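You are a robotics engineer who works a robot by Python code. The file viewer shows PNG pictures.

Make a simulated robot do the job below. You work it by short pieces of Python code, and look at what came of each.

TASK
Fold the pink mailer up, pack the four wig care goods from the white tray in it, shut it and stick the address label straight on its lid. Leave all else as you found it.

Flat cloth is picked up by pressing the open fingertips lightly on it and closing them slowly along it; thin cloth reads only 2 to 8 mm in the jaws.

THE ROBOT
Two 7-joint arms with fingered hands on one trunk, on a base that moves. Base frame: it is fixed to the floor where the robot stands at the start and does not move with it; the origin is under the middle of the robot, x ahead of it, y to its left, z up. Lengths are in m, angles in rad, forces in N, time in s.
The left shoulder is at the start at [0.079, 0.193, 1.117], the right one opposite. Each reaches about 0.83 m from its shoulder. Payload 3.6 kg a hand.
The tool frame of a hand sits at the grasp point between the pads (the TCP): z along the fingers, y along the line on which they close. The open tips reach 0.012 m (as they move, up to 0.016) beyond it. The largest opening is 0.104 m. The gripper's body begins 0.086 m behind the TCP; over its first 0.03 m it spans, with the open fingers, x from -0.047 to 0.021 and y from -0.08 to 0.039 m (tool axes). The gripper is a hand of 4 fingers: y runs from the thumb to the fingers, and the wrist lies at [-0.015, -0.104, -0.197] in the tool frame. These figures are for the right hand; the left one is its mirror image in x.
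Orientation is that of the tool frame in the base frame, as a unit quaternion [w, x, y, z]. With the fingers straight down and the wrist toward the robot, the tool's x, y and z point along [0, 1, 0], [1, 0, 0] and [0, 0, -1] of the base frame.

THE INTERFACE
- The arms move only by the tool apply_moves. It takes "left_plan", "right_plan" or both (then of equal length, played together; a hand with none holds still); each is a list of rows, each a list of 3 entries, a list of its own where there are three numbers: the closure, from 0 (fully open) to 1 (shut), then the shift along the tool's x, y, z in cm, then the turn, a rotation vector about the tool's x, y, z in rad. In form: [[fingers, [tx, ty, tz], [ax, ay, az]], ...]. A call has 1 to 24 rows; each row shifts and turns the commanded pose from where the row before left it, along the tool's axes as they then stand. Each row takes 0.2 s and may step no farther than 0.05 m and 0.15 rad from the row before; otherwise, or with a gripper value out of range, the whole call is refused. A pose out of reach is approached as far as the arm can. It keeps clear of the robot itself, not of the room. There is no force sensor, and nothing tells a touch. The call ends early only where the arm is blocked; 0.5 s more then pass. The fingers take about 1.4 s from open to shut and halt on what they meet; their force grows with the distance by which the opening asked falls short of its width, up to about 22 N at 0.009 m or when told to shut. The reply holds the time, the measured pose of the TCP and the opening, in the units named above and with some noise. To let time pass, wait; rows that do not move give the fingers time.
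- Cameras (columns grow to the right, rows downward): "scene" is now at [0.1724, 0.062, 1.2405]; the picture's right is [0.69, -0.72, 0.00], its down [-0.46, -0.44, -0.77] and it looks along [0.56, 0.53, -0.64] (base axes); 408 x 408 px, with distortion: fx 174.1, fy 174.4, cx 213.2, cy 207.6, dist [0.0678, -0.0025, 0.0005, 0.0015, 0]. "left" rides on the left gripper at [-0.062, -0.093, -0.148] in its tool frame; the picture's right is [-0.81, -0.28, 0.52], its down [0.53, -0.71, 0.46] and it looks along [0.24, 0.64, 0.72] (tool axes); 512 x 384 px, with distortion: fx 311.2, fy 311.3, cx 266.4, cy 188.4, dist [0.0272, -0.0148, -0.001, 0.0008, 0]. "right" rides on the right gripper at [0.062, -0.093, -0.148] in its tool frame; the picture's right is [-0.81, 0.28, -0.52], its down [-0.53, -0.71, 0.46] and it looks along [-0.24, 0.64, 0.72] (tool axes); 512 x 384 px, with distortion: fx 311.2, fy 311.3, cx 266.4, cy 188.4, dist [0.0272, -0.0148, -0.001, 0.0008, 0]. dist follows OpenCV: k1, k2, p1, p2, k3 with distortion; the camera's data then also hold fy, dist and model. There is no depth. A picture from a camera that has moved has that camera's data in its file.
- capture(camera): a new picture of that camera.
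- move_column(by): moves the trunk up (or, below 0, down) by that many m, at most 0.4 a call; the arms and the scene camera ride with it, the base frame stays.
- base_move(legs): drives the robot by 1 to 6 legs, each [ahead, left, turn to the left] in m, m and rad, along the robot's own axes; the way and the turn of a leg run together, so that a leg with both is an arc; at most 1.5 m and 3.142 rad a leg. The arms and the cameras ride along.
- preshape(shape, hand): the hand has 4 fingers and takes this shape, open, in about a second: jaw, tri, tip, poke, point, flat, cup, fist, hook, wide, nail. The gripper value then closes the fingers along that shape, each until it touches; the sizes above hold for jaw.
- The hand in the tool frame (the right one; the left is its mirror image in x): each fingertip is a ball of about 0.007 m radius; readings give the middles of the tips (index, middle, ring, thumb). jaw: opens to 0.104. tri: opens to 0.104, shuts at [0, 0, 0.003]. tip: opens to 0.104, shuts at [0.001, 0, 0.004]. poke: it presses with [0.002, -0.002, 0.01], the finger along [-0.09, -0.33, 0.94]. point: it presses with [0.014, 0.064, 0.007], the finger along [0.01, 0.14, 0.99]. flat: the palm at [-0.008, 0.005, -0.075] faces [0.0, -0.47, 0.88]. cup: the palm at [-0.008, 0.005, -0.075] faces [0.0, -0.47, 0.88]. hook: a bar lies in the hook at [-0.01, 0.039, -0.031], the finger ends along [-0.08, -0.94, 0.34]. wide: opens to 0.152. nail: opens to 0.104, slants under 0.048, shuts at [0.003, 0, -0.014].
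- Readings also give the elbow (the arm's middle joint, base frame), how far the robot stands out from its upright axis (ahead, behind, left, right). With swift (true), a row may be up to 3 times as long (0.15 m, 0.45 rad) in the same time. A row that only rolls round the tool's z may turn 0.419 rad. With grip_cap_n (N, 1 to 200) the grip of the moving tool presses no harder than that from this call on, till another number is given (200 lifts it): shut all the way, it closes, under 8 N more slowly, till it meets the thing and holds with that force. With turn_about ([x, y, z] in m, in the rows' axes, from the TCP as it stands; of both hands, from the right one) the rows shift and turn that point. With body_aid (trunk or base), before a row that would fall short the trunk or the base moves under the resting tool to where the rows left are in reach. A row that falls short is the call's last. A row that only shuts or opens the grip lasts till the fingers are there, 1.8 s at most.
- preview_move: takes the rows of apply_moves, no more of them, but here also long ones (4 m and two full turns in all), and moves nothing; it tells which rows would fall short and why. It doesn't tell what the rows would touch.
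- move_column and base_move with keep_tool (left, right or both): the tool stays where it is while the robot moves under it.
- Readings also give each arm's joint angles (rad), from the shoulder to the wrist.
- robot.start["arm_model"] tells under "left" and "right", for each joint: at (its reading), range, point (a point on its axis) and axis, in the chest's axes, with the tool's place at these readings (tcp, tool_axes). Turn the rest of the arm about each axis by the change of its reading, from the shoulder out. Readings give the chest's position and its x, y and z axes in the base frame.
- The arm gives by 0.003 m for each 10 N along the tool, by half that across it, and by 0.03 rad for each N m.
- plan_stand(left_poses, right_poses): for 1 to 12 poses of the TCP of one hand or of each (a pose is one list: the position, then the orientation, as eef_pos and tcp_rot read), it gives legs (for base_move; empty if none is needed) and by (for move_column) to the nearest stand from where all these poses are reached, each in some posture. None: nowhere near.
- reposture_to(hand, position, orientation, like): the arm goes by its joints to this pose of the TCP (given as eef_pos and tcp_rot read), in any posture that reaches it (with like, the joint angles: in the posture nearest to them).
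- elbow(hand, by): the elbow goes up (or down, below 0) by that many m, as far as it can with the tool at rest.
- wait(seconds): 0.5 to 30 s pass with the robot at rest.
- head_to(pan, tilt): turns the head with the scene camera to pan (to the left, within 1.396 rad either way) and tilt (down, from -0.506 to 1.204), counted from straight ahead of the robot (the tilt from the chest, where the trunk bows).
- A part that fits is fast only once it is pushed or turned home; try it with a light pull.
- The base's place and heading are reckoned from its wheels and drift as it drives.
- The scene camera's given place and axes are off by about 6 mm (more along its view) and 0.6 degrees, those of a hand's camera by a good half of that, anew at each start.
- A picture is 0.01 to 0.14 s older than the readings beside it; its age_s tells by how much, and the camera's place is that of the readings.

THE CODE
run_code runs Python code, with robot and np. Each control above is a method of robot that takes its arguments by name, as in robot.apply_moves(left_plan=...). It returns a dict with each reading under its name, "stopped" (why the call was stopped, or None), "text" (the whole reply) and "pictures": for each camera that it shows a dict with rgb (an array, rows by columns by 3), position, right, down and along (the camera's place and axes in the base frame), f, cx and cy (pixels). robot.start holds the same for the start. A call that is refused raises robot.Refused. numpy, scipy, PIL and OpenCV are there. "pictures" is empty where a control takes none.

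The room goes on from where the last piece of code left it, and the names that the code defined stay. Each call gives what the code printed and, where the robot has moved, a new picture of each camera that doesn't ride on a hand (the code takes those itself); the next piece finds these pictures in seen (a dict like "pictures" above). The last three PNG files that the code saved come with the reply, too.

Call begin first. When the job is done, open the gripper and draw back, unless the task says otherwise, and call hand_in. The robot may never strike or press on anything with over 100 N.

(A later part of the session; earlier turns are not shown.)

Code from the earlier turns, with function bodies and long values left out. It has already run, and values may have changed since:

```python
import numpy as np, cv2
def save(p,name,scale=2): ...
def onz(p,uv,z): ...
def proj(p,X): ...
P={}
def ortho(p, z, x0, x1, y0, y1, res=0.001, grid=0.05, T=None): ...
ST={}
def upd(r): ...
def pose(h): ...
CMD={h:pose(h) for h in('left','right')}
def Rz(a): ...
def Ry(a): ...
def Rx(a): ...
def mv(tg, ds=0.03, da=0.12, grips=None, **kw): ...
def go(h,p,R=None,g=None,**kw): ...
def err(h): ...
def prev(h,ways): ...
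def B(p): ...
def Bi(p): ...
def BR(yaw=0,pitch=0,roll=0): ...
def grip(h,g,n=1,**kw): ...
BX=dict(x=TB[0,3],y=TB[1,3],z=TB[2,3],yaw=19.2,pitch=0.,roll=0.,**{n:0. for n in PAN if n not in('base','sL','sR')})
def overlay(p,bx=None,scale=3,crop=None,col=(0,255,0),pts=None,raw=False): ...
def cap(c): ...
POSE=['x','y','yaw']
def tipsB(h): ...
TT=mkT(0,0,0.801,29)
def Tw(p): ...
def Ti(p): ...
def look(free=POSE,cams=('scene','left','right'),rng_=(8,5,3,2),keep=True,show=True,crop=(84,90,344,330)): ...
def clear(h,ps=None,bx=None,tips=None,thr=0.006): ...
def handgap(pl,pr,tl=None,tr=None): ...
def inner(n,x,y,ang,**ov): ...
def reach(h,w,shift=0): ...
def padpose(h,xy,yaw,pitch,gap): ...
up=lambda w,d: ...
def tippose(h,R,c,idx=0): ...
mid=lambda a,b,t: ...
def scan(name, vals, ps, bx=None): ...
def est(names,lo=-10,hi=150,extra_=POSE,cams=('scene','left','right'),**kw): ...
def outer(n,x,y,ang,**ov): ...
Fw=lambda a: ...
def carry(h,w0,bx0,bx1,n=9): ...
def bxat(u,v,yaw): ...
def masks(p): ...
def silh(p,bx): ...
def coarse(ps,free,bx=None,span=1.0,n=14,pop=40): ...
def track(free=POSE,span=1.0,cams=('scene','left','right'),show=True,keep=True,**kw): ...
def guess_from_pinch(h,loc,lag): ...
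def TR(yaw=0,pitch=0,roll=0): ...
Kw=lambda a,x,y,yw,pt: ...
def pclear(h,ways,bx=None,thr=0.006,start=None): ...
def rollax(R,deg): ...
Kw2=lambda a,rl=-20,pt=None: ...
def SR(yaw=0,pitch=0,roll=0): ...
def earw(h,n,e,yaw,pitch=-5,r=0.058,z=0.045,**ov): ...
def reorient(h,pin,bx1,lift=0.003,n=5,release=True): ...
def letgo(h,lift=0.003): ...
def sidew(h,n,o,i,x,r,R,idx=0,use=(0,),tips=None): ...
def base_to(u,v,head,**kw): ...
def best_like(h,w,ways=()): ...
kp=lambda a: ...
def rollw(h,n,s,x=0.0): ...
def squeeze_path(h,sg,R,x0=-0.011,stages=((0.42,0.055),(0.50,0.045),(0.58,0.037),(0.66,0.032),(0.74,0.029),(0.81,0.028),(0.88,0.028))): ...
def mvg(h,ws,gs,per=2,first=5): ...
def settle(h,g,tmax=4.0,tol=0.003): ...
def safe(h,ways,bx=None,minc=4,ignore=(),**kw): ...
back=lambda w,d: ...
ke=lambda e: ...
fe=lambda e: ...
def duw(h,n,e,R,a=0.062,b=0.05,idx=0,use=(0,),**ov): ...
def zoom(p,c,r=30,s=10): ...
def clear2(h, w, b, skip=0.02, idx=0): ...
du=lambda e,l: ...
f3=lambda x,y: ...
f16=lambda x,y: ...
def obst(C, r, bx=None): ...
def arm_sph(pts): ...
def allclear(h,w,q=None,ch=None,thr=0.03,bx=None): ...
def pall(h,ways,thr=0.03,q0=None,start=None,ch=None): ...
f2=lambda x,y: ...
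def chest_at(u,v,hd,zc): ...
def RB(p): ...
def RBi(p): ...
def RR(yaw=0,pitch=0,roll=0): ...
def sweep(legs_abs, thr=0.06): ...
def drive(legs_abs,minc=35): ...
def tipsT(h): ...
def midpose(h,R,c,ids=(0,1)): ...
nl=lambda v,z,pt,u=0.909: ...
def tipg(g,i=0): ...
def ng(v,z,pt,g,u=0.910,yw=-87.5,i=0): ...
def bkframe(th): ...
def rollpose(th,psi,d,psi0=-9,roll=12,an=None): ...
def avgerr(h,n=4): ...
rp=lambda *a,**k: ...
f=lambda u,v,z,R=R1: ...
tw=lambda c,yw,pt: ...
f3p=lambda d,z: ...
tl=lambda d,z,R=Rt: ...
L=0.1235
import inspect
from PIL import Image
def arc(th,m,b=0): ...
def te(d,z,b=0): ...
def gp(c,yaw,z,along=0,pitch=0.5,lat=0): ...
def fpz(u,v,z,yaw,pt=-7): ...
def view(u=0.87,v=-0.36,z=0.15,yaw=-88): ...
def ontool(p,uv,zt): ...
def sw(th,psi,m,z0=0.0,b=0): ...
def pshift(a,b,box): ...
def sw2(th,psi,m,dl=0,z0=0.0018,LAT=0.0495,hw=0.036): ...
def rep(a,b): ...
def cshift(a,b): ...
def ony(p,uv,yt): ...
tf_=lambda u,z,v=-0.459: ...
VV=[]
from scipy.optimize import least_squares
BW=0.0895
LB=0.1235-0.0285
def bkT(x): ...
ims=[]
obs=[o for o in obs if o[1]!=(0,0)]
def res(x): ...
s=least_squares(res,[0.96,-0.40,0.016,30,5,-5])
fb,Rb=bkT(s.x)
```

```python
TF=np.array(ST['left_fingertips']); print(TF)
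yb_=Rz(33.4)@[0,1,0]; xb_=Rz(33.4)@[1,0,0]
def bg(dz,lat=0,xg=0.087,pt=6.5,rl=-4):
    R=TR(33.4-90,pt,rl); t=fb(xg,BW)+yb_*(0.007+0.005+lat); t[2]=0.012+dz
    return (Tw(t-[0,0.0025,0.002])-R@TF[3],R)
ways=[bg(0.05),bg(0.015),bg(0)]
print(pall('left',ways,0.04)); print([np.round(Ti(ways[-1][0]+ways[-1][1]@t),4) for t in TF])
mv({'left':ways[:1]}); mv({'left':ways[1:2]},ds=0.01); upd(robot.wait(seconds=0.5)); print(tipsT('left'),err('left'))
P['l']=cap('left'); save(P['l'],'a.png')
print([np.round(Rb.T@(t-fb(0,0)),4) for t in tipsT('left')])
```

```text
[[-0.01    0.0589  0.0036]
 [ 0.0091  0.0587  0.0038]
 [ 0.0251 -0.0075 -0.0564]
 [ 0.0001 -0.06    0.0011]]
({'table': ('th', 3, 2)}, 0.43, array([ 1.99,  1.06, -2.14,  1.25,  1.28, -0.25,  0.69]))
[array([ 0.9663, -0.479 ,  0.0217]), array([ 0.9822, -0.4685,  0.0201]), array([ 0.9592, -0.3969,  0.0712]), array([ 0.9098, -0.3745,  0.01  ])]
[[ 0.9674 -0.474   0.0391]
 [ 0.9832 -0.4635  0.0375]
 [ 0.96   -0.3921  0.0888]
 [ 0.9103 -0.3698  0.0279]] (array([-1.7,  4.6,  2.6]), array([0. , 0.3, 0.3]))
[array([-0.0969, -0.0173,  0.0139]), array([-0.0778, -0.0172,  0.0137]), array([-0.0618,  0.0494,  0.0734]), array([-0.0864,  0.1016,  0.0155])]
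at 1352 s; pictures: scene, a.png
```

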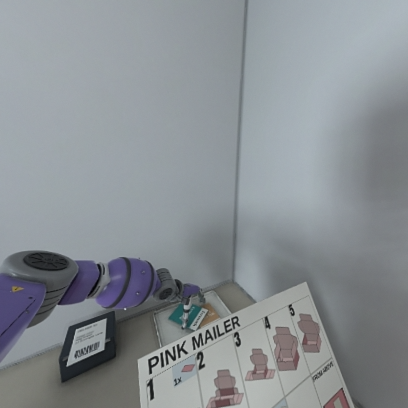

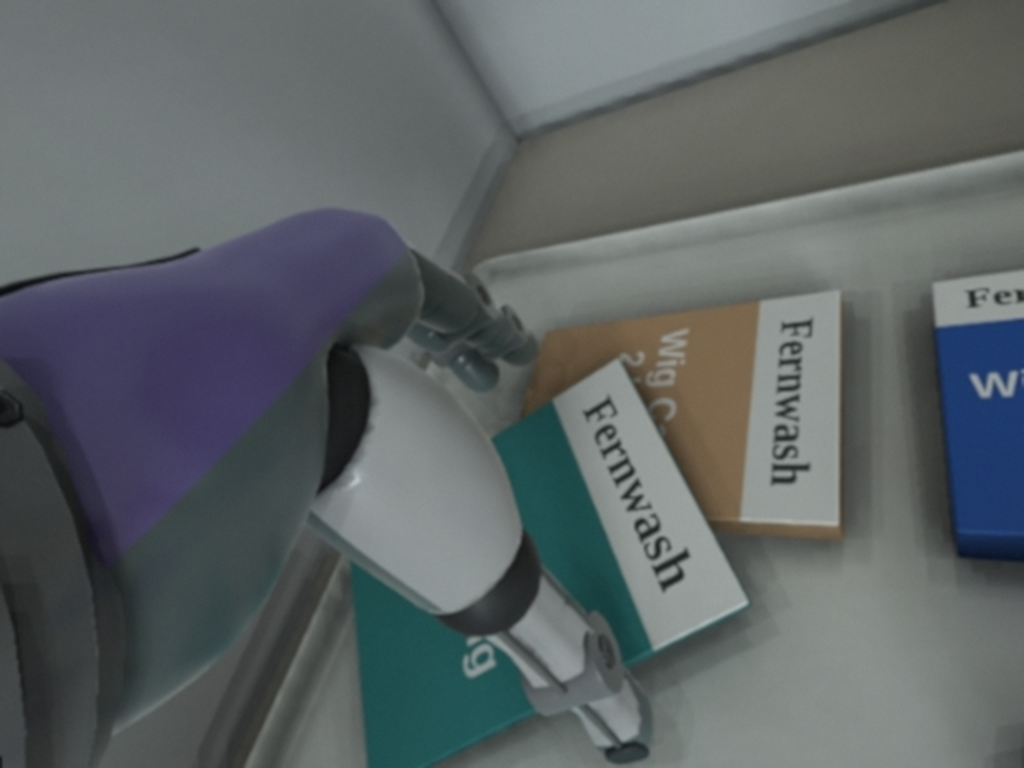

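```python
mv({'left':[bg(-0.0005)]},ds=0.004); upd(robot.wait(seconds=0.5)); print(tipsT('left')[[0,1,3]],err('left')[0])
mv({'left':[bg(-0.0005,-0.005)]},ds=0.002); print(tipsT('left')[[0,1,3]])
ims=[cap('left')]
grip('left',1.0,n=1,grip_cap_n=6); upd(robot.wait(seconds=0.8)); print(ST['left_width'],tipsT('left')[[0,1,3]]); ims.append(cap('left'))
go('left',*up(CMD['left'],0.015),ds=0.004); upd(robot.wait(seconds=0.5)); print(ST['left_width'],tipsT('left')[[0,1,3]]); ims.append(cap('left'))
Image.fromarray(np.hstack([cv2.resize(p['rgb'][120:384,170:420],None,fx=2.4,fy=2.4,interpolation=cv2.INTER_CUBIC) for p in ims])).save('a.png')
```

```text
[[ 0.9674 -0.4739  0.0232]
 [ 0.9832 -0.4633  0.0216]
 [ 0.9104 -0.3696  0.0118]] [-1.7  4.8  2.1]
[[ 0.9706 -0.4781  0.0248]
 [ 0.9864 -0.4675  0.0232]
 [ 0.9135 -0.3739  0.0134]]
0.0888 [[ 0.9665 -0.4677  0.0233]
 [ 0.9821 -0.4592  0.0223]
 [ 0.9183 -0.3794  0.0126]]
0.0889 [[ 0.966  -0.4675  0.0371]
 [ 0.9812 -0.458   0.0362]
 [ 0.9176 -0.3788  0.0262]]
at 1358 s; pictures: scene, a.png
```

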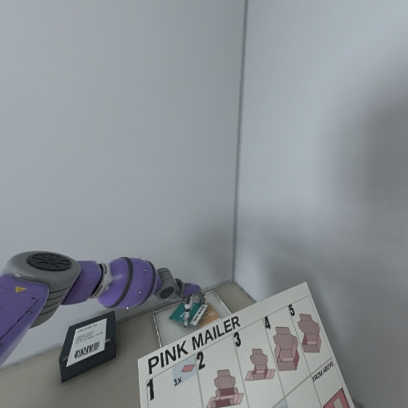

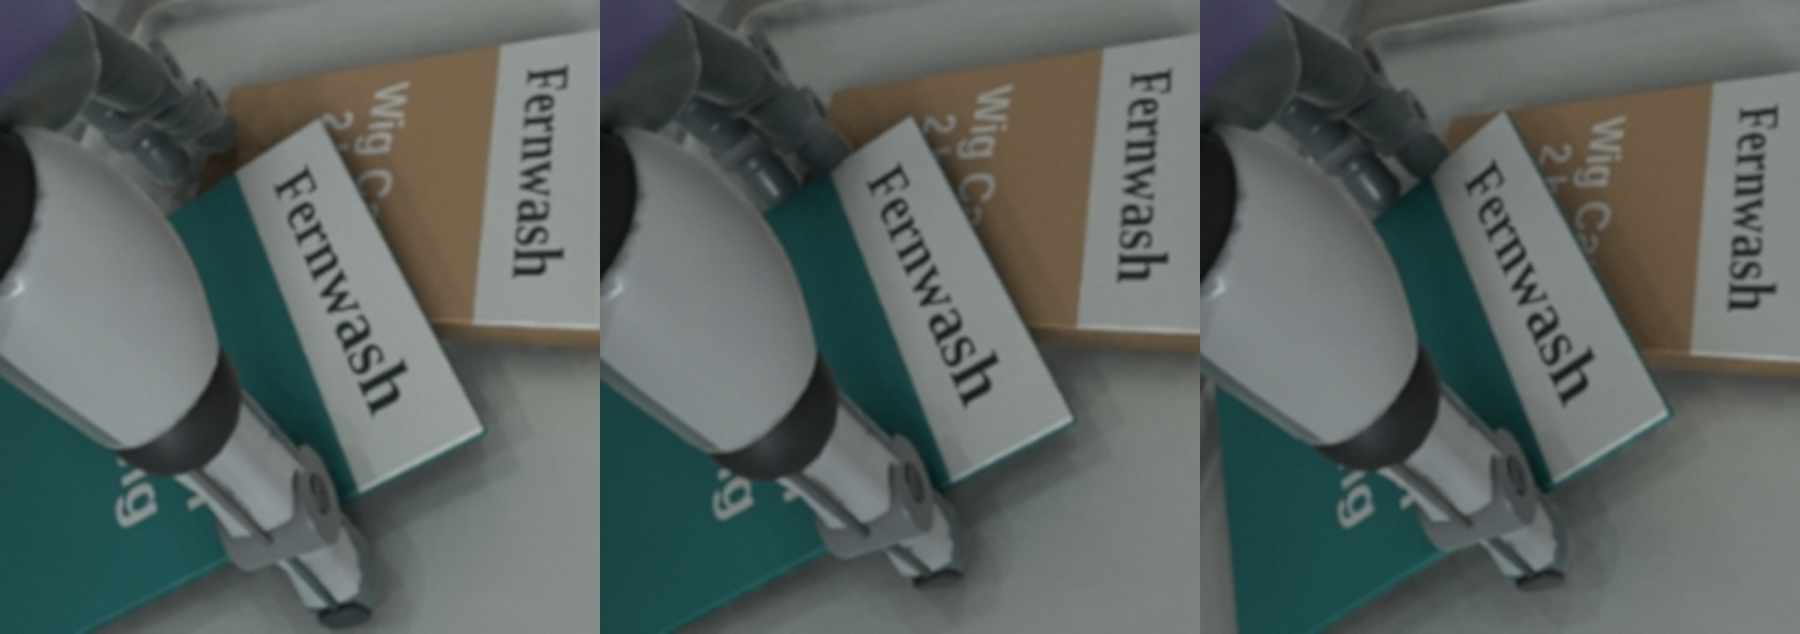

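```python
grip('left',1.0,n=2,grip_cap_n=10); upd(robot.wait(seconds=0.5)); ims=[cap('left')]
for k in range(2):
    go('left',*up(CMD['left'],0.012),ds=0.004); upd(robot.wait(seconds=0.5)); ims.append(cap('left')); print(ST['left_width'],ST['left_fingertips'])
Image.fromarray(np.hstack([cv2.resize(p['rgb'][120:384,150:400],None,fx=2.4,fy=2.4,interpolation=cv2.INTER_CUBIC) for p in ims])).save('a.png')
P['s']=cap('scene'); Image.fromarray(zoom(P['s'],(190,310),40,9)).save('c.png')
```

```text
0.0594 [[-0.0086, 0.0305, 0.004], [0.0088, 0.0327, 0.004], [0.0245, -0.0063, -0.0563], [-0.0004, -0.042, 0.0031]]
0.0001 [[-0.0084, 0.0047, 0.0045], [0.0087, 0.0048, 0.0039], [0.0245, -0.0063, -0.0563], [0.0003, -0.0135, 0.0035]]
at 1362 s; pictures: scene, a.png, c.png
```

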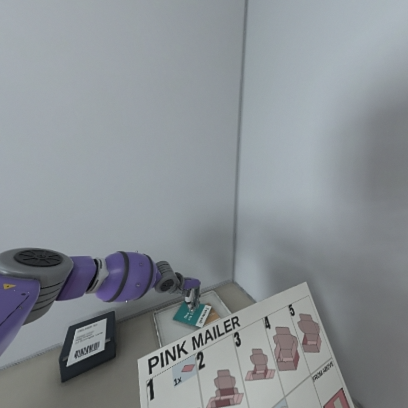

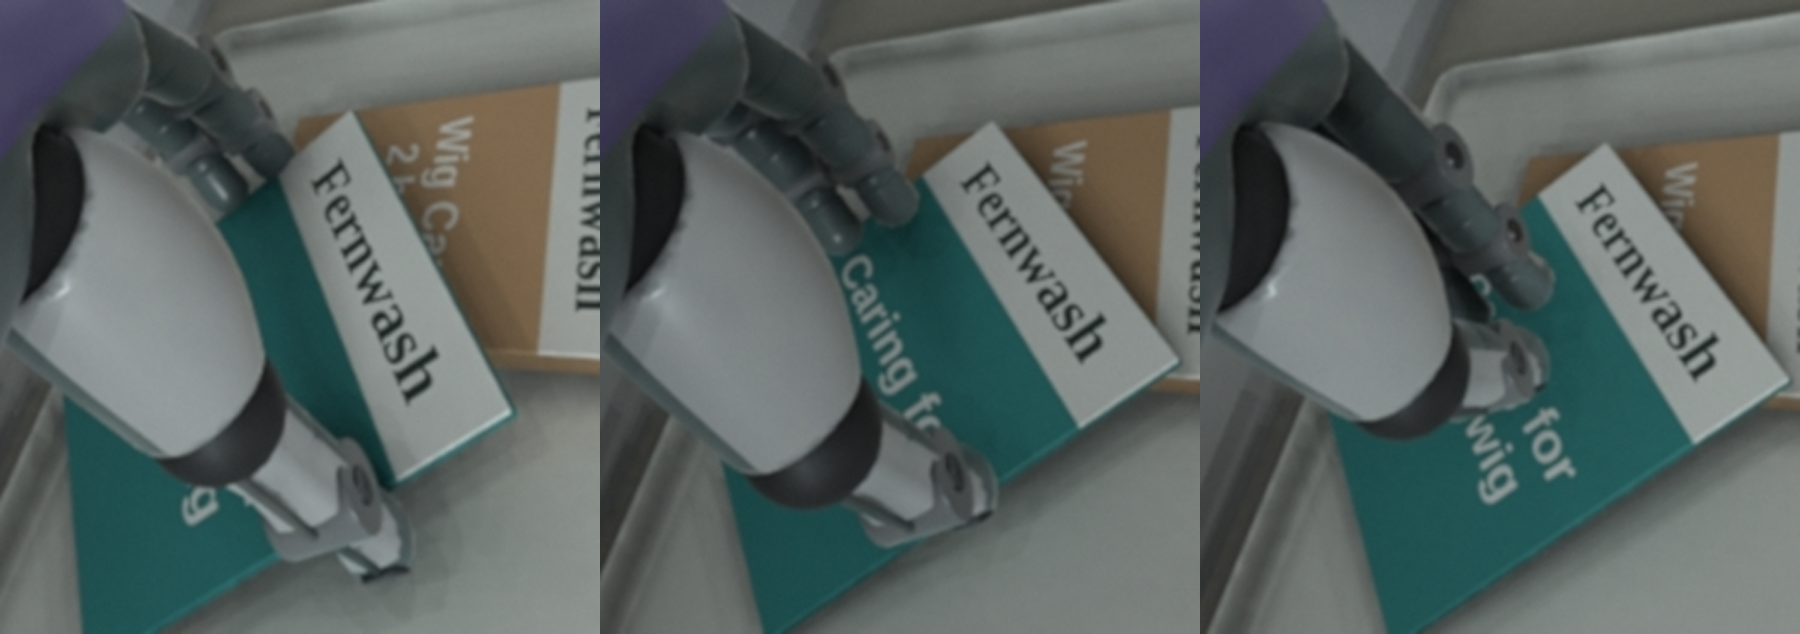

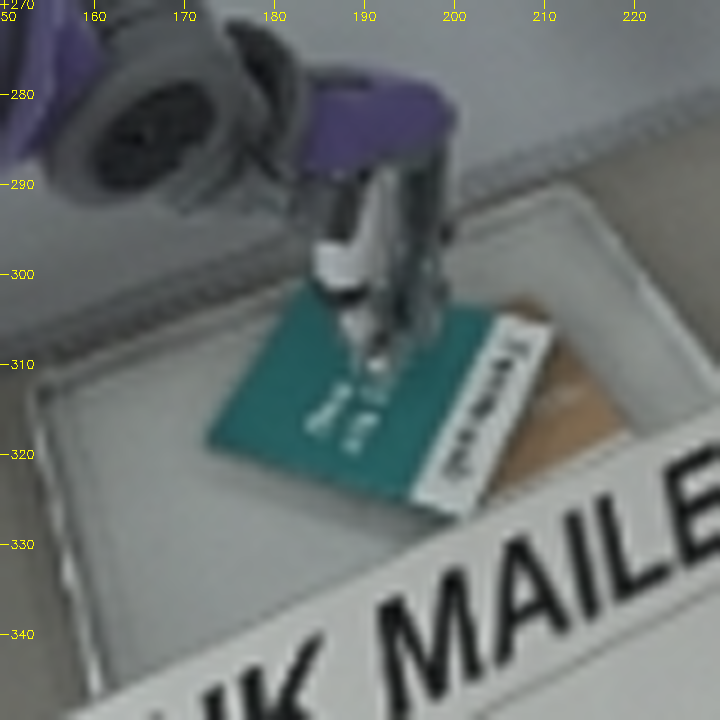

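```python
grip('left',0.0,n=2); upd(robot.wait(seconds=0.8))
VV=[]
for w in((Tw([0.97,-0.37,0.13]),TR(-60,0)),(Tw([0.95,-0.345,0.12]),TR(-50,0))):
    print(pall('left',[w],0.04)); safe('left',[w],ignore=('card',)); upd(robot.wait(seconds=0.5)); VV.append(cap('left'))
save(VV[0],'a.png'); save(VV[1],'b.png')
Image.fromarray(np.hstack([ortho(p,0.019,0.84,1.06,-0.54,-0.32,res=0.0003,grid=0.02,T=TT) for p in VV])).save('c.png')
```

```text
({'wallB': ('palm', 30, 0)}, 0.51, array([ 2.23,  1.26, -2.02,  1.35,  1.57, -0.69,  0.18]))
({'wallB': ('palm', 39, 0)}, 0.54, array([ 2.24,  1.36, -2.02,  1.57,  1.24, -0.75,  0.62]))
at 1368 s; pictures: scene, a.png, b.png, c.png
```

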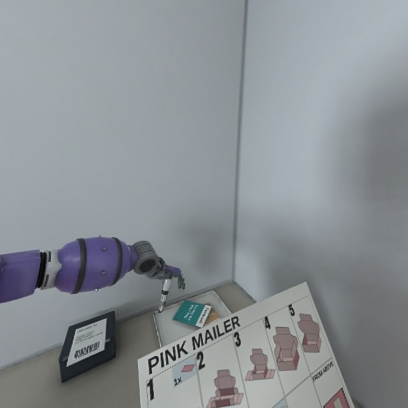

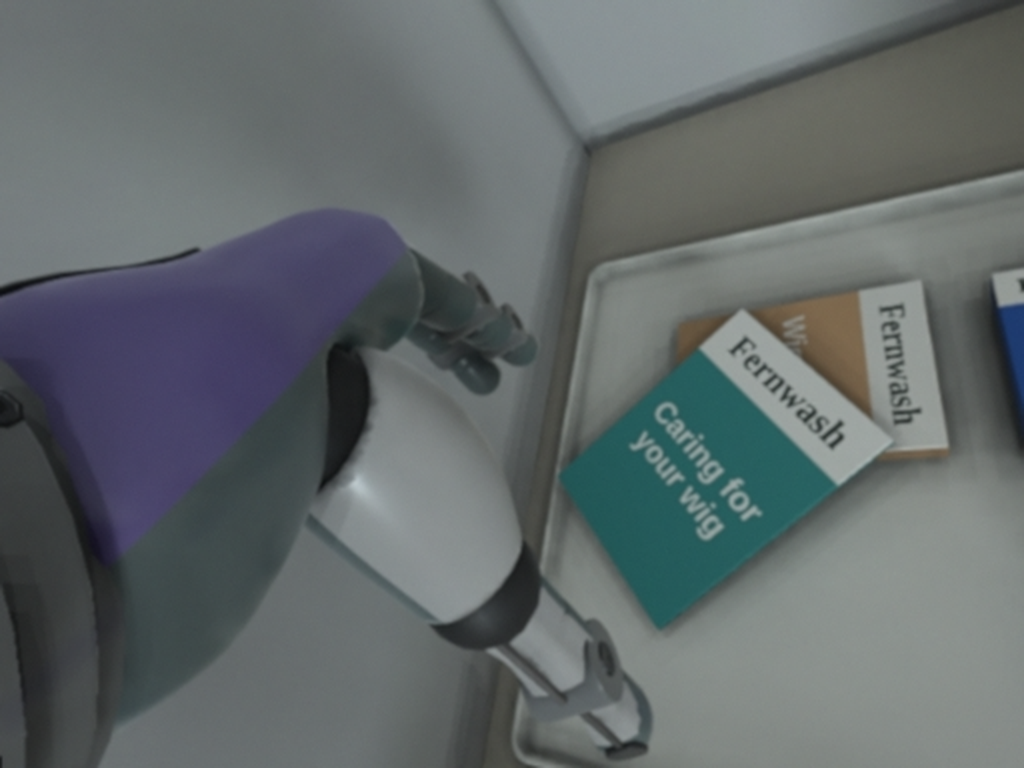

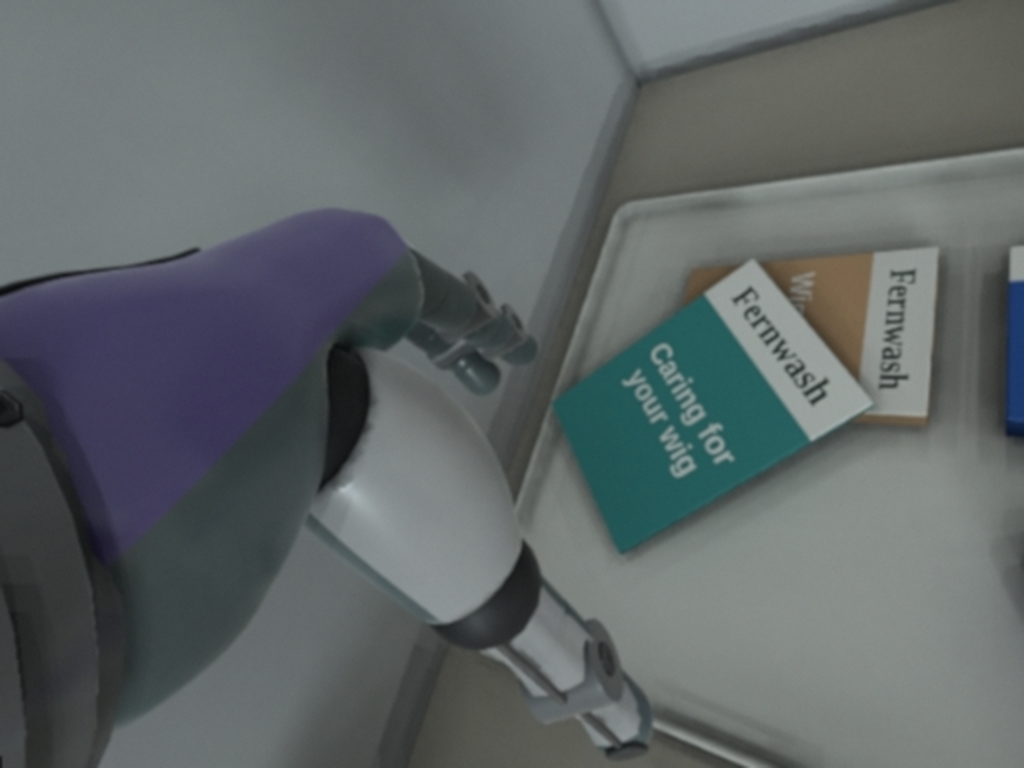

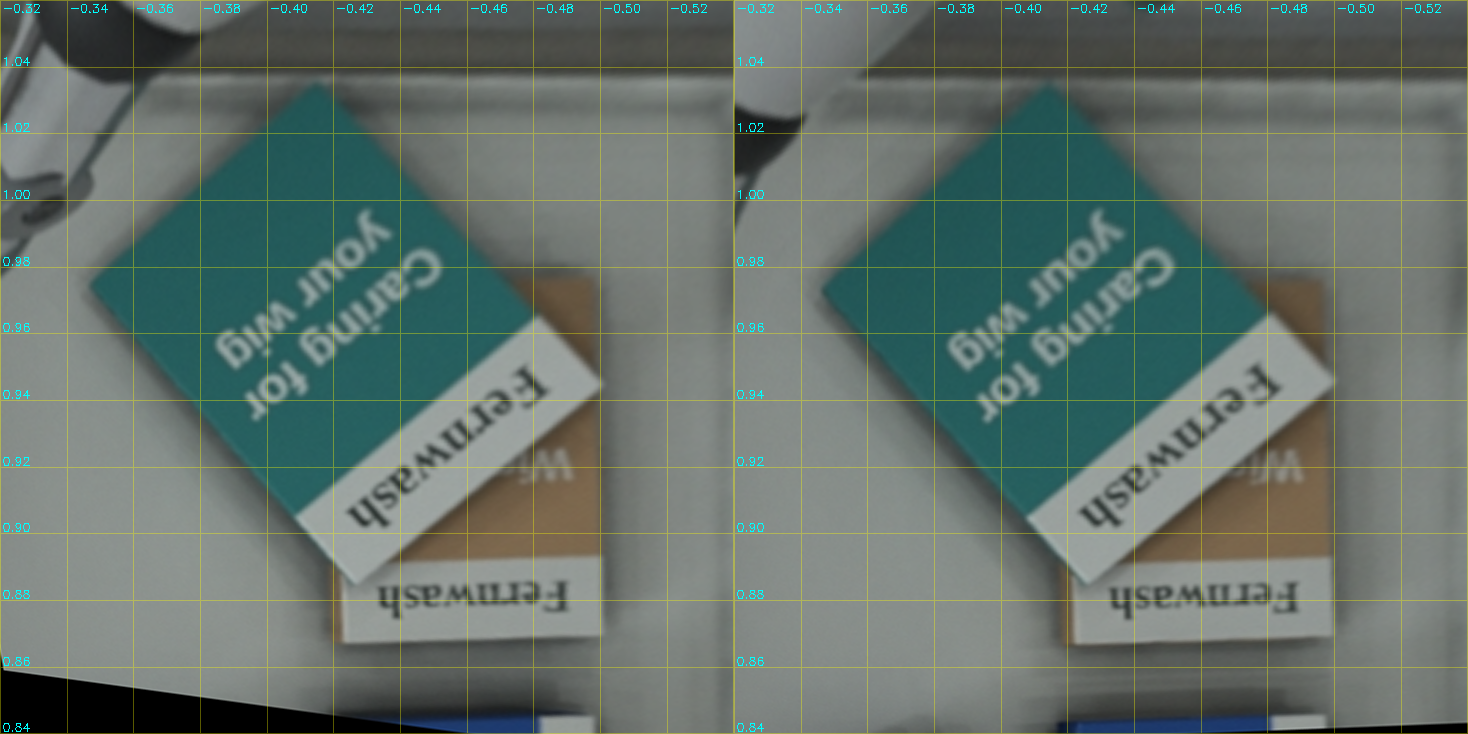

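```python
obs=[(0,(L,0),(743,308)),(0,(L,BW),(894,440)),(0,(LB,0),(699,348)),(0,(LB,BW),(839,484)),(0,(0,0),(558,476)),(0,(0,BW),(660,629)),
     (1,(L,0),(754,259)),(1,(L,BW),(875,404)),(1,(LB,0),(705,294)),(1,(LB,BW),(811,440)),(1,(0,0),(551,403)),(1,(0,BW),(621,552))]
def res(x,w=0):
    f,R=bkT(x); r=[]
    for k,ab,uv in obs: r+=list(proj(VV[k],Tw(f(*ab)))[0]-np.array(f2(*uv)))
    return r
s=least_squares(res,[0.96,-0.42,0.016,40,5,-5]); print(np.round(s.x,4),np.round(s.fun,1))
fb,Rb=bkT(s.x)
for ab in((0,0),(0,BW),(L,0),(L,BW),(0.05,0),(0.062,0),(0.07,0),(0.062,BW)): print(ab,np.round(fb(*ab),4))
```

```text
[ 9.60200e-01 -4.21900e-01  1.70000e-02  4.03435e+01  3.47450e+00
 -5.75620e+00] [-0.   0.8  0.7 -0.1 -0.5  0.9 -0.9  1.1  0.1 -0.6  0.1 -0.   0.2 -0.4
  0.7 -1.2 -0.9  0.1 -0.   0.1  0.5 -1.   0.2  0.2]
(0, 0) [ 1.0362 -0.4157  0.0177]
(0, 0.0895) [ 0.9781 -0.3482  0.0087]
(0.1235, 0) [ 0.9422 -0.4955  0.0252]
(0.1235, 0.0895) [ 0.8842 -0.428   0.0162]
(0.05, 0) [ 0.9981 -0.448   0.0207]
(0.062, 0) [ 0.989  -0.4558  0.0215]
(0.07, 0) [ 0.9829 -0.461   0.0219]
(0.062, 0.0895) [ 0.9309 -0.3883  0.0125]
at 1368 s; pictures: none, as the robot has not moved
```

```python
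YB=40.3; yb_=Rz(YB)@[0,1,0]; xb_=Rz(YB)@[1,0,0]
def bg(dz,lat=0,xg=0.0615,pt=1.2,rl=0):
    R=TR(YB-90,pt,rl); t=fb(xg,BW)+yb_*(0.007+lat); t[2]=0.012+dz
    return (Tw(t-[-0.0012,0.004,0.002])-R@TF[3],R)
ways=[bg(0.05,0.005),bg(0.0,0.005),bg(0,-0.011)]
print(pall('left',ways,0.05)); print([np.round(Ti(ways[-1][0]+ways[-1][1]@t),4) for t in TF])
mv({'left':ways[:1]}); mv({'left':ways[1:2]},ds=0.008); upd(robot.wait(seconds=0.5)); print(tipsT('left')[[0,1,3]],err('left'))
print([np.round(Rb.T@(t-fb(0,0)),4) for t in tipsT('left')]); ims=[cap('left')]
mv({'left':[bg(0,-0.011)]},ds=0.002); ims.append(cap('left'))
mv({'left':[bg(0,-0.005)]},ds=0.002); upd(robot.wait(seconds=0.6)); ims.append(cap('left')); print(tipsT('left')[[0,1,3]])
Image.fromarray(np.hstack([cv2.resize(p['rgb'][120:384,170:430],None,fx=2.4,fy=2.4,interpolation=cv2.INTER_CUBIC) for p in ims])).save('a.png')
P['s']=cap('scene'); Image.fromarray(zoom(P['s'],(190,310),40,9)).save('c.png')
```

```text
({'wallB': ('palm', 26, 2), 'table': ('th', 2, 1)}, 0.53, array([ 1.9 ,  0.92, -2.01,  0.99,  1.43, -0.45,  0.57]))
[array([ 1.0043, -0.4922,  0.01  ]), array([ 1.0188, -0.4797,  0.0098]), array([ 0.9873, -0.4179,  0.0686]), array([ 0.9351, -0.395 ,  0.01  ])]
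[[ 0.9966 -0.4733  0.0148]
 [ 1.0108 -0.4623  0.0129]
 [ 0.9279 -0.3778  0.0127]] (array([-0.9,  6.2,  3.6]), array([-0.4,  0. ,  0.1]))
[array([-0.0671, -0.0175, -0.0088]), array([-0.0491, -0.0182, -0.0097]), array([-0.0367,  0.0424,  0.0567]), array([-0.0576,  0.0994,  0.0015])]
[[ 1.0024 -0.4823  0.0143]
 [ 1.0167 -0.4712  0.0124]
 [ 0.9338 -0.3868  0.0122]]
at 1375 s; pictures: scene, a.png, c.png
```

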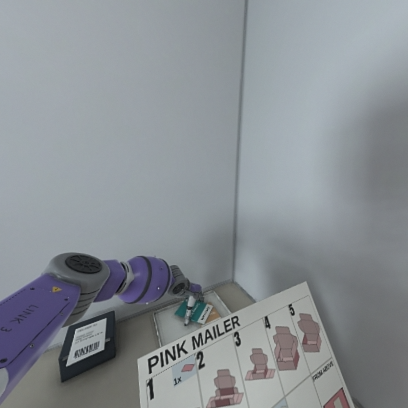

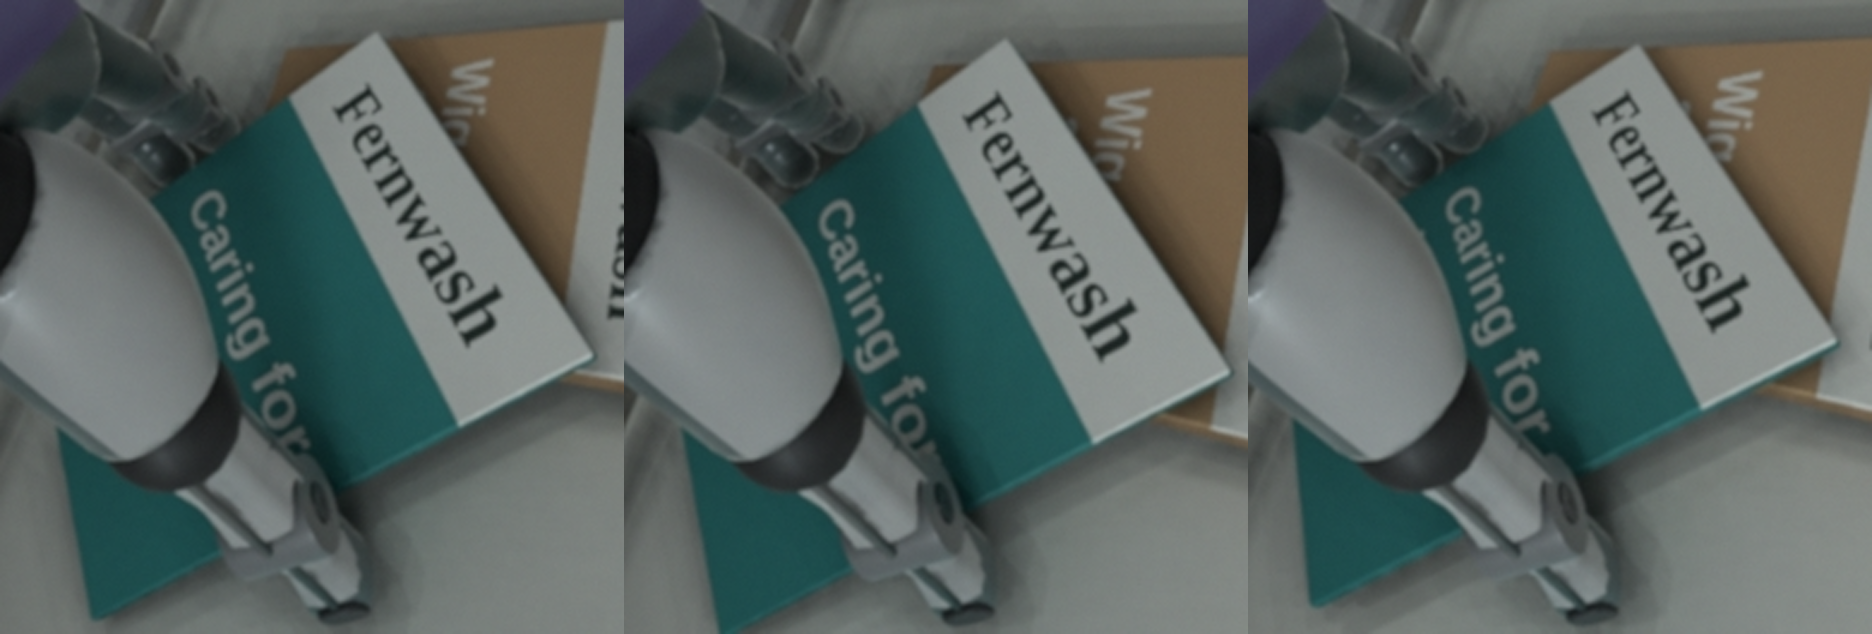

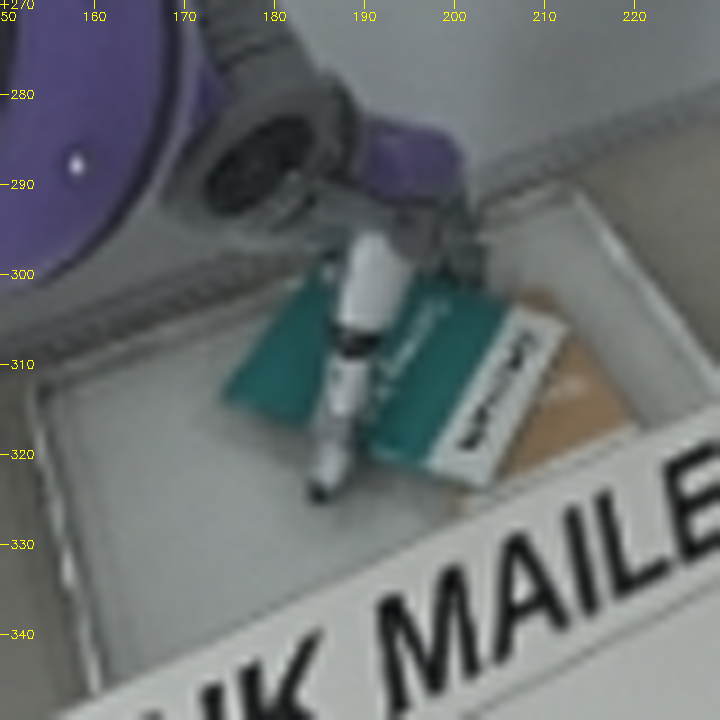

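```python
def fit1(p,pts,x0):
    def rs(x):
        f,R=bkT(x); return np.concatenate([proj(p,Tw(f(*ab)))[0]-np.array(uv) for ab,uv in pts])
    s=least_squares(rs,x0); print(np.round(s.x,4),np.round(s.fun,1)); return s.x
cr=lambda x,y:(170+(x-1248+0.5)/2.4-0.5,120+(y+0.5)/2.4-0.5)
x=fit1(ims[-1],[((L,0),cr(1640,45)),((L,BW),cr(1837,342)),((LB,0),cr(1549,103)),((LB,BW),cr(1702,408)),((0,BW),cr(1311,603))],[0.966,-0.43,0.019,40,0,0])
fb,Rb=bkT(x)
print([np.round(Rb.T@(t-fb(0,0)),4) for t in tipsT('left')[[0,1,3]]])
```

```text
[ 9.69800e-01 -4.34100e-01  1.61000e-02  4.02232e+01 -2.19670e+00
 -9.45500e-01] [-0.   0.4  1.2 -0.4 -0.8  0.2 -0.8  0.5  0.1 -0.5]
[array([-0.068 , -0.0131, -0.0025]), array([-0.05  , -0.0138, -0.0051]), array([-0.0588,  0.1041, -0.003 ])]
at 1375 s; pictures: none, as the robot has not moved
```

```python
p0,R0=CMD['left']; go('left',p0+TT[:3,:3]@(-0.0025*xb_-0.0005*yb_),TR(YB-90,0.6,-1.5),ds=0.003); print(tipsT('left')[[0,1,3]])
grip('left',1.0,n=1,grip_cap_n=8); upd(robot.wait(seconds=0.8)); print(ST['left_width'],tipsT('left')[[0,1,3]]); ims=[cap('left')]
go('left',*up(CMD['left'],0.012),ds=0.004); upd(robot.wait(seconds=0.5)); print(ST['left_width']); ims.append(cap('left'))
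go('left',*up(CMD['left'],0.012),ds=0.004); upd(robot.wait(seconds=2)); print(ST['left_width'],ST['left_fingertips']); ims.append(cap('left'))
Image.fromarray(np.hstack([cv2.resize(p['rgb'][120:384,170:430],None,fx=2.4,fy=2.4,interpolation=cv2.INTER_CUBIC) for p in ims])).save('a.png')
print(pshift(ims[0],ims[1],(310,170,380,250)),pshift(ims[1],ims[2],(310,170,380,250)))
```

```text
[[ 1.0019 -0.4844  0.0138]
 [ 1.0161 -0.4733  0.0115]
 [ 0.933  -0.3891  0.0127]]
0.0811 [[ 0.9958 -0.4769  0.0122]
 [ 1.0086 -0.4644  0.013 ]
 [ 0.9381 -0.3958  0.0116]]
0.0805
0.0802 [[-0.009, 0.0478, 0.004], [0.0095, 0.0467, 0.0038], [0.0251, -0.0052, -0.0661], [0.0013, -0.0508, 0.0019]]
[-1.28 -3.13] [0.22 0.45]
at 1382 s; pictures: scene, a.png
```

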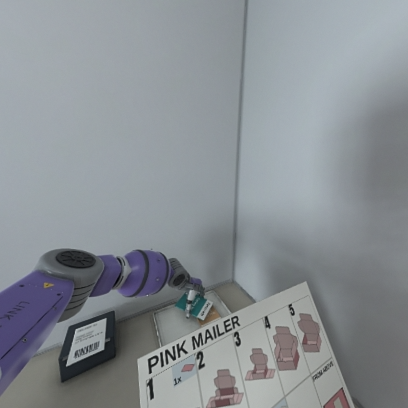

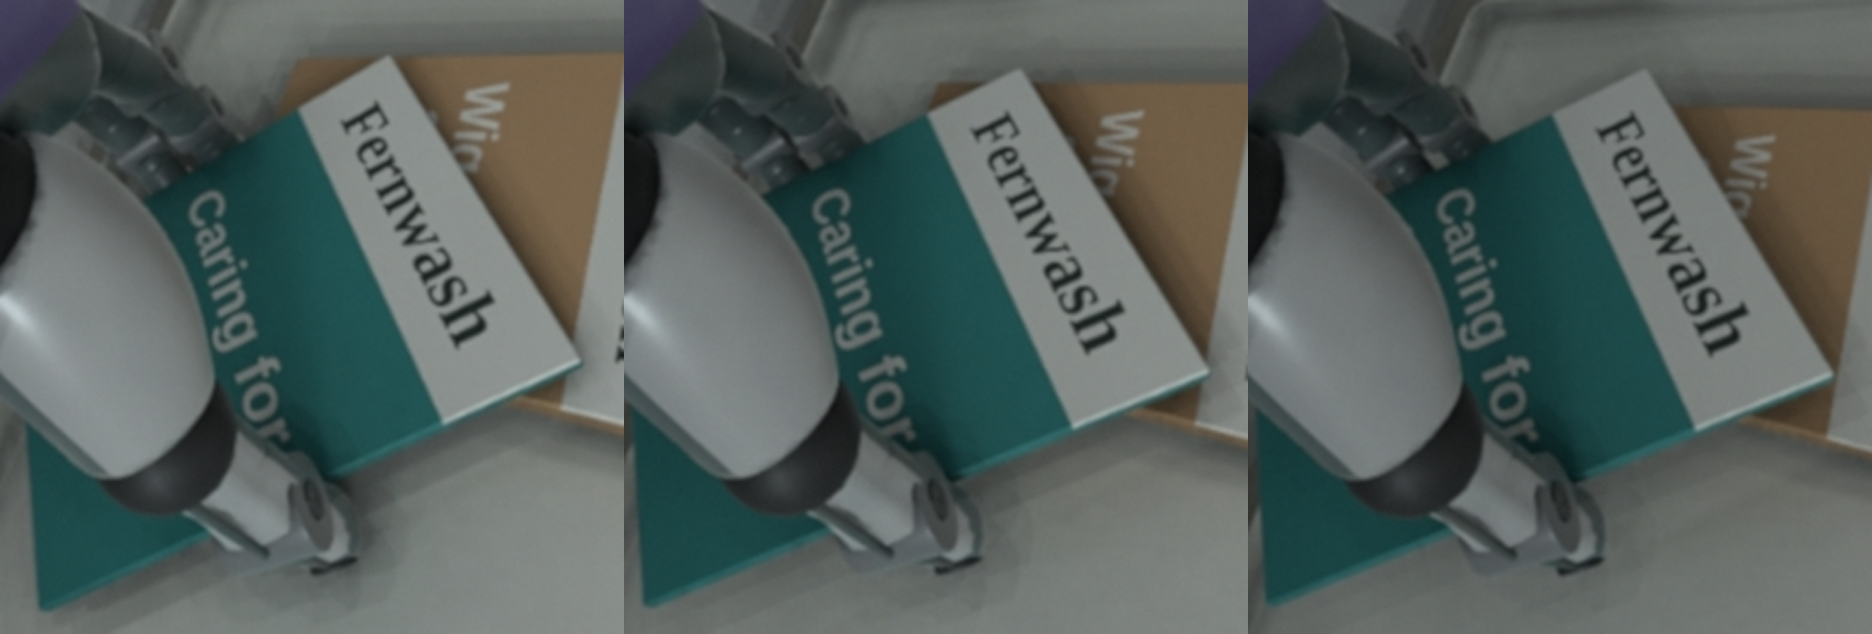

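```python
BKREF=ims[-1]
def held(ref,box=(310,170,380,250)):
    p=cap('left'); P['l']=p
    try: s=pshift(ref,p,box)
    except Exception as e: s='?'
    return ST['left_width'],s
CARRY=lambda:(RB([0.52,0.24,1.20]),RR(0,0))
ways=[(Tw([0.95,-0.42,0.12]),TR(-52,0)),(Tw([0.88,-0.38,0.33]),TR(-58,0)),CARRY()]
print([reach('left',w) for w in ways],pall('left',ways,0.08),prev('left',ways)[:80])
safe('left',ways,ignore=('card',),ds=0.02,da=0.06); print(held(BKREF),Ti(ST['left_elbow']),ST['left_joint angles'])
OUT=[(0.15,-0.07,-63),(0.15,-0.07,0),(0.13,0.08,0)]
print(sweep(OUT,0.12))
```

```text
[0.506, 0.451, 0.412] ({'table': ('f1', 42, 0), 'wallB': ('palm', 33, 0)}, 0.2, array([ 2.76,  1.02, -1.78,  1.83,  1.57, -1.42,  0.81])) every row is in reach
left fingertips at the last pose, as now bent (base frame)
(0.0818, array([1.68, 2.52], dtype=float32)) [ 0.77903217 -0.07372609  0.4843    ] [2.618, 1.038, -1.578, 1.834, 1.518, -1.515, 0.805]
{'r:wallR': ('fore', 96), 'l:box': ('f1', 79)}
at 1388 s; pictures: scene
```

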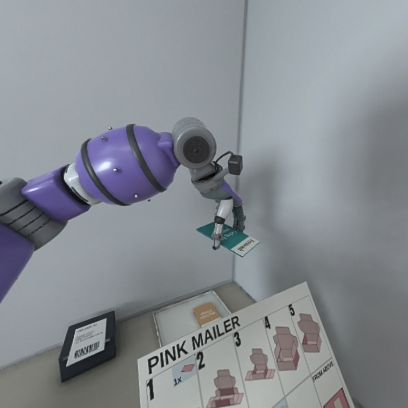

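```python
drive(OUT)
upd(robot.head_to(pan=0.25,tilt=0.75)); print(held(BKREF))
save(P['l'],'b.png'); P['s']=cap('scene'); save(P['s'],'c.png')
```

```text
{} None [] [0.124 0.072 0.   ] 2.8
(0.0807, array([1.63, 2.99], dtype=float32))
at 1395 s; pictures: scene, b.png, c.png
```

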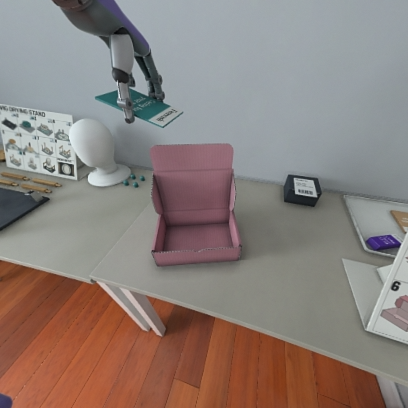

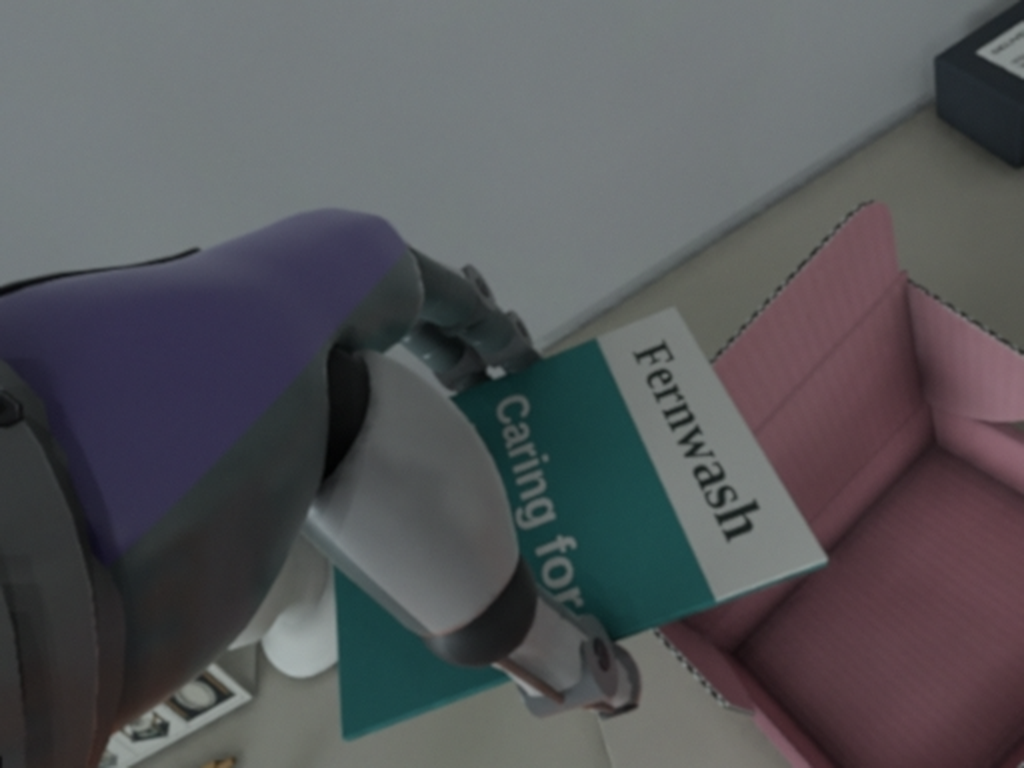

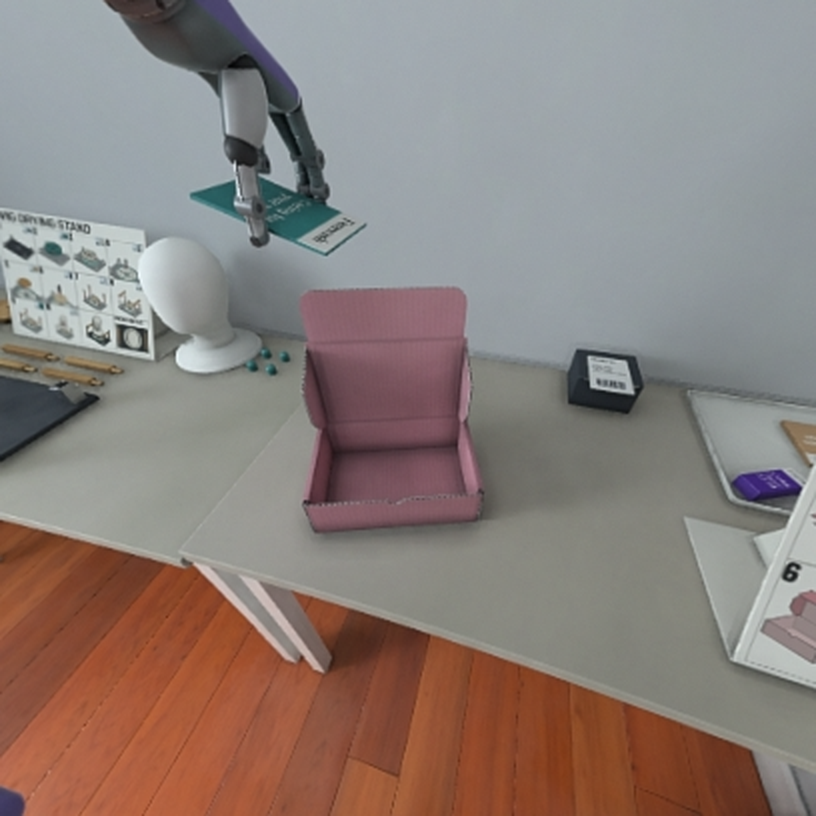

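```python
old=dict(BX)
b=track(POSE,1.0,cams=('scene','left'),show=False); b=look(POSE+['lid'],cams=('scene','left'),rng_=(4,3,2),show=False)
print({k:round(float(b[k]),4) for k in('x','y','z','yaw','lid')},{k:round(float(old[k]),4) for k in('x','y','yaw')})
Image.fromarray(np.hstack([overlay(P['s'],b,4,(130,130,270,280))[:600],overlay(P['l'],b,2)[168:,400:]])).save('a.png')
pl,Rl=pose('left'); p=P['l']
c0=Ti(pl); x=fit1(p,[((L,0),f2(673,309)),((L,BW),f2(828,558)),((LB,0),f2(596,339)),((LB,BW),f2(716,599)),((0,BW),f2(343,736))],[*c0,90,0,0])
fb,Rb=bkT(x); BKT=np.array([Rl.T@(Tw(fb(*ab))-pl) for ab in((0,0),(0,BW),(L,BW),(L,0))]); print(np.round(BKT,4),ST['left_fingertips'])
```

```text
{'x': 0.4196, 'y': 0.5276, 'yaw': 50.5} n 676 med 0.34
{'x': 0.4199, 'y': 0.5279, 'yaw': 50.6, 'lid': 6.2} n 673 med 0.35
{'x': 0.4199, 'y': 0.5279, 'z': 0.8025, 'yaw': 50.5586, 'lid': 6.2353} {'x': 0.4262, 'y': 0.5225, 'yaw': 50.3011}
[  0.6224   0.3442   0.4086  92.2734 -18.6953  -1.4299] [ 0.8  0.1  0.3  0.1 -1.4  0.1 -0.  -0.1  0.1 -0.2]
[[ 0.0553  0.0451 -0.0254]
 [ 0.0573 -0.0443 -0.0232]
 [-0.0594 -0.0459  0.017 ]
 [-0.0615  0.0435  0.0148]] [[-0.0098, 0.0482, 0.0039], [0.0083, 0.0462, 0.0046], [0.0251, -0.0052, -0.0661], [0.0007, -0.0506, 0.0032]]
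at 1396 s; pictures: scene, a.png
```

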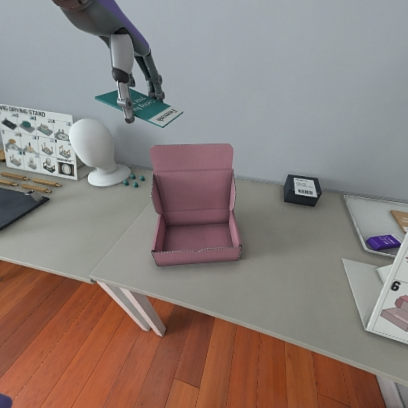

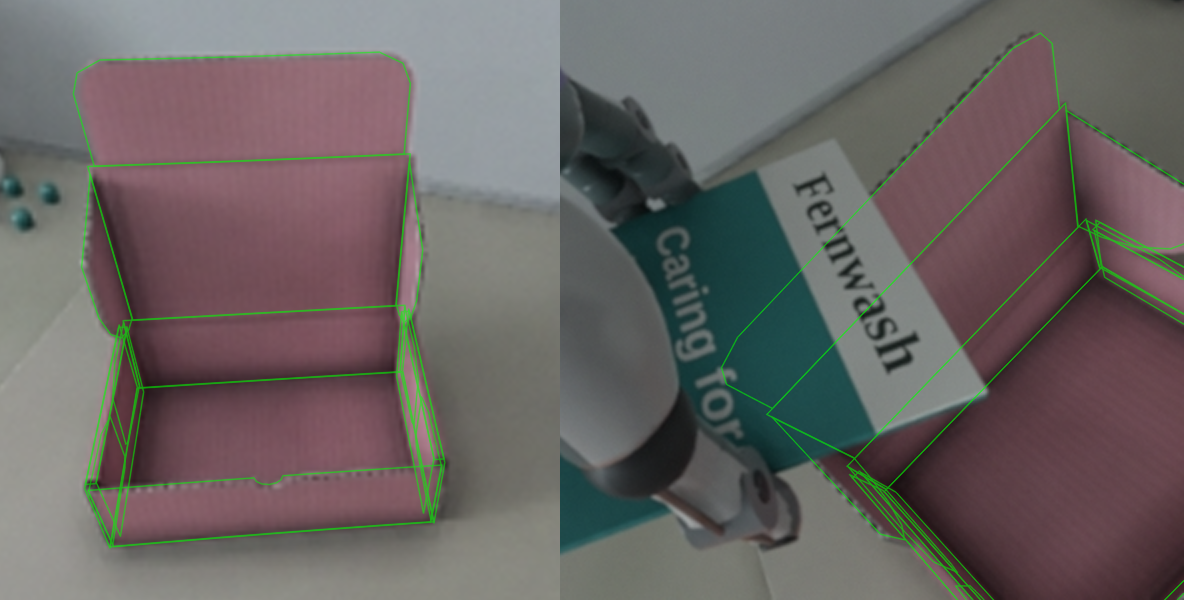

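```python
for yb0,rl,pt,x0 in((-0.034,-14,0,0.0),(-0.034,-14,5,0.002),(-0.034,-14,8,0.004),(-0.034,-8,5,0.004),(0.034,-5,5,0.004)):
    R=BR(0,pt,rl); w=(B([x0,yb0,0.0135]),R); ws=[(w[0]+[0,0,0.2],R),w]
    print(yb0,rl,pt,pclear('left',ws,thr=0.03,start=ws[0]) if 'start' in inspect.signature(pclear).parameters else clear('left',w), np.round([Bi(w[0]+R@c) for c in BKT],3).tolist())
```

```text
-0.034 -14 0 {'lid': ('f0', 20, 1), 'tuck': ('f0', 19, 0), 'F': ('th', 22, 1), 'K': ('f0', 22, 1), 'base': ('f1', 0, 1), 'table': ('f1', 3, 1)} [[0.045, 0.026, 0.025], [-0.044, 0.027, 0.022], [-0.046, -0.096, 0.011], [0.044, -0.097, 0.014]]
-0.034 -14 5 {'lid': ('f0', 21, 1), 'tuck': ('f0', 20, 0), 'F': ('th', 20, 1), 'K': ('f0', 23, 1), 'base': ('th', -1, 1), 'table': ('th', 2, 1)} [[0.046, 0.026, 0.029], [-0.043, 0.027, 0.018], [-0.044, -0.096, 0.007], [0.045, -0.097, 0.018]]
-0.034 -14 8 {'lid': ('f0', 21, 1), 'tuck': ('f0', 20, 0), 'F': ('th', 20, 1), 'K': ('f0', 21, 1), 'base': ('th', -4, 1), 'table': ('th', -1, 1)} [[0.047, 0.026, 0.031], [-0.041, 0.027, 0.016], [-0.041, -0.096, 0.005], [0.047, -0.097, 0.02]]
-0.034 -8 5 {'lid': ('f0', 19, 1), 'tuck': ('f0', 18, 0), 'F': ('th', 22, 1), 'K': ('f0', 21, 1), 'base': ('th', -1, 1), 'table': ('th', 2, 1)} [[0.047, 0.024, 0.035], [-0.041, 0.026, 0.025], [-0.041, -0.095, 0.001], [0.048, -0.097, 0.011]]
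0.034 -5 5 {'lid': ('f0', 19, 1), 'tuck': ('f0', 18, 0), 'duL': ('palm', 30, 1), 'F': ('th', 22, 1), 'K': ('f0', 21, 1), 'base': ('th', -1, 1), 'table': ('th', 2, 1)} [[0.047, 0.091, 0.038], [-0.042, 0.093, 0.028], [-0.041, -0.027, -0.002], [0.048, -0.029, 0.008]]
at 1396 s; pictures: none, as the robot has not moved
```

```python
Rk=BR(0,0,-14)
ways=[(B([-0.035,-0.028,0.36]),BR(0,0,-5)),(B([-0.012,-0.028,0.22]),Rk),(B([-0.004,-0.028,0.11]),Rk)]
print([reach('left',w) for w in ways],pclear('left',ways,thr=0.03),prev('left',ways+[(B([0,-0.028,0.015]),Rk)])[:80])
safe('left',ways,ds=0.02,da=0.06); print(held(BKREF))
b=look(POSE,cams=('scene','left'),rng_=(4,3,2),show=False)
Image.fromarray(np.hstack([overlay(P['s'],b,4,(130,100,270,280))[:720],overlay(P['l'],b,2)[48:,300:]])).save('a.png'); print(Bi(pose('left')[0]),err('left'))
```

```text
[0.364, 0.325, 0.341] {'tuck': ('f0', 30, 2), 'lid': ('f0', 26, 2)} every row is in reach
left fingertips at the last pose, as now bent (base frame)
(0.0806, array([1.44, 3.41], dtype=float32))
{'x': 0.4208, 'y': 0.5271, 'yaw': 50.9} n 428 med 0.36
[-0.00373489 -0.02929643  0.1094    ] (array([ 2.2, -1.3, -0.6]), array([ 0.1,  0. , -0. ]))
at 1402 s; pictures: scene, a.png
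```

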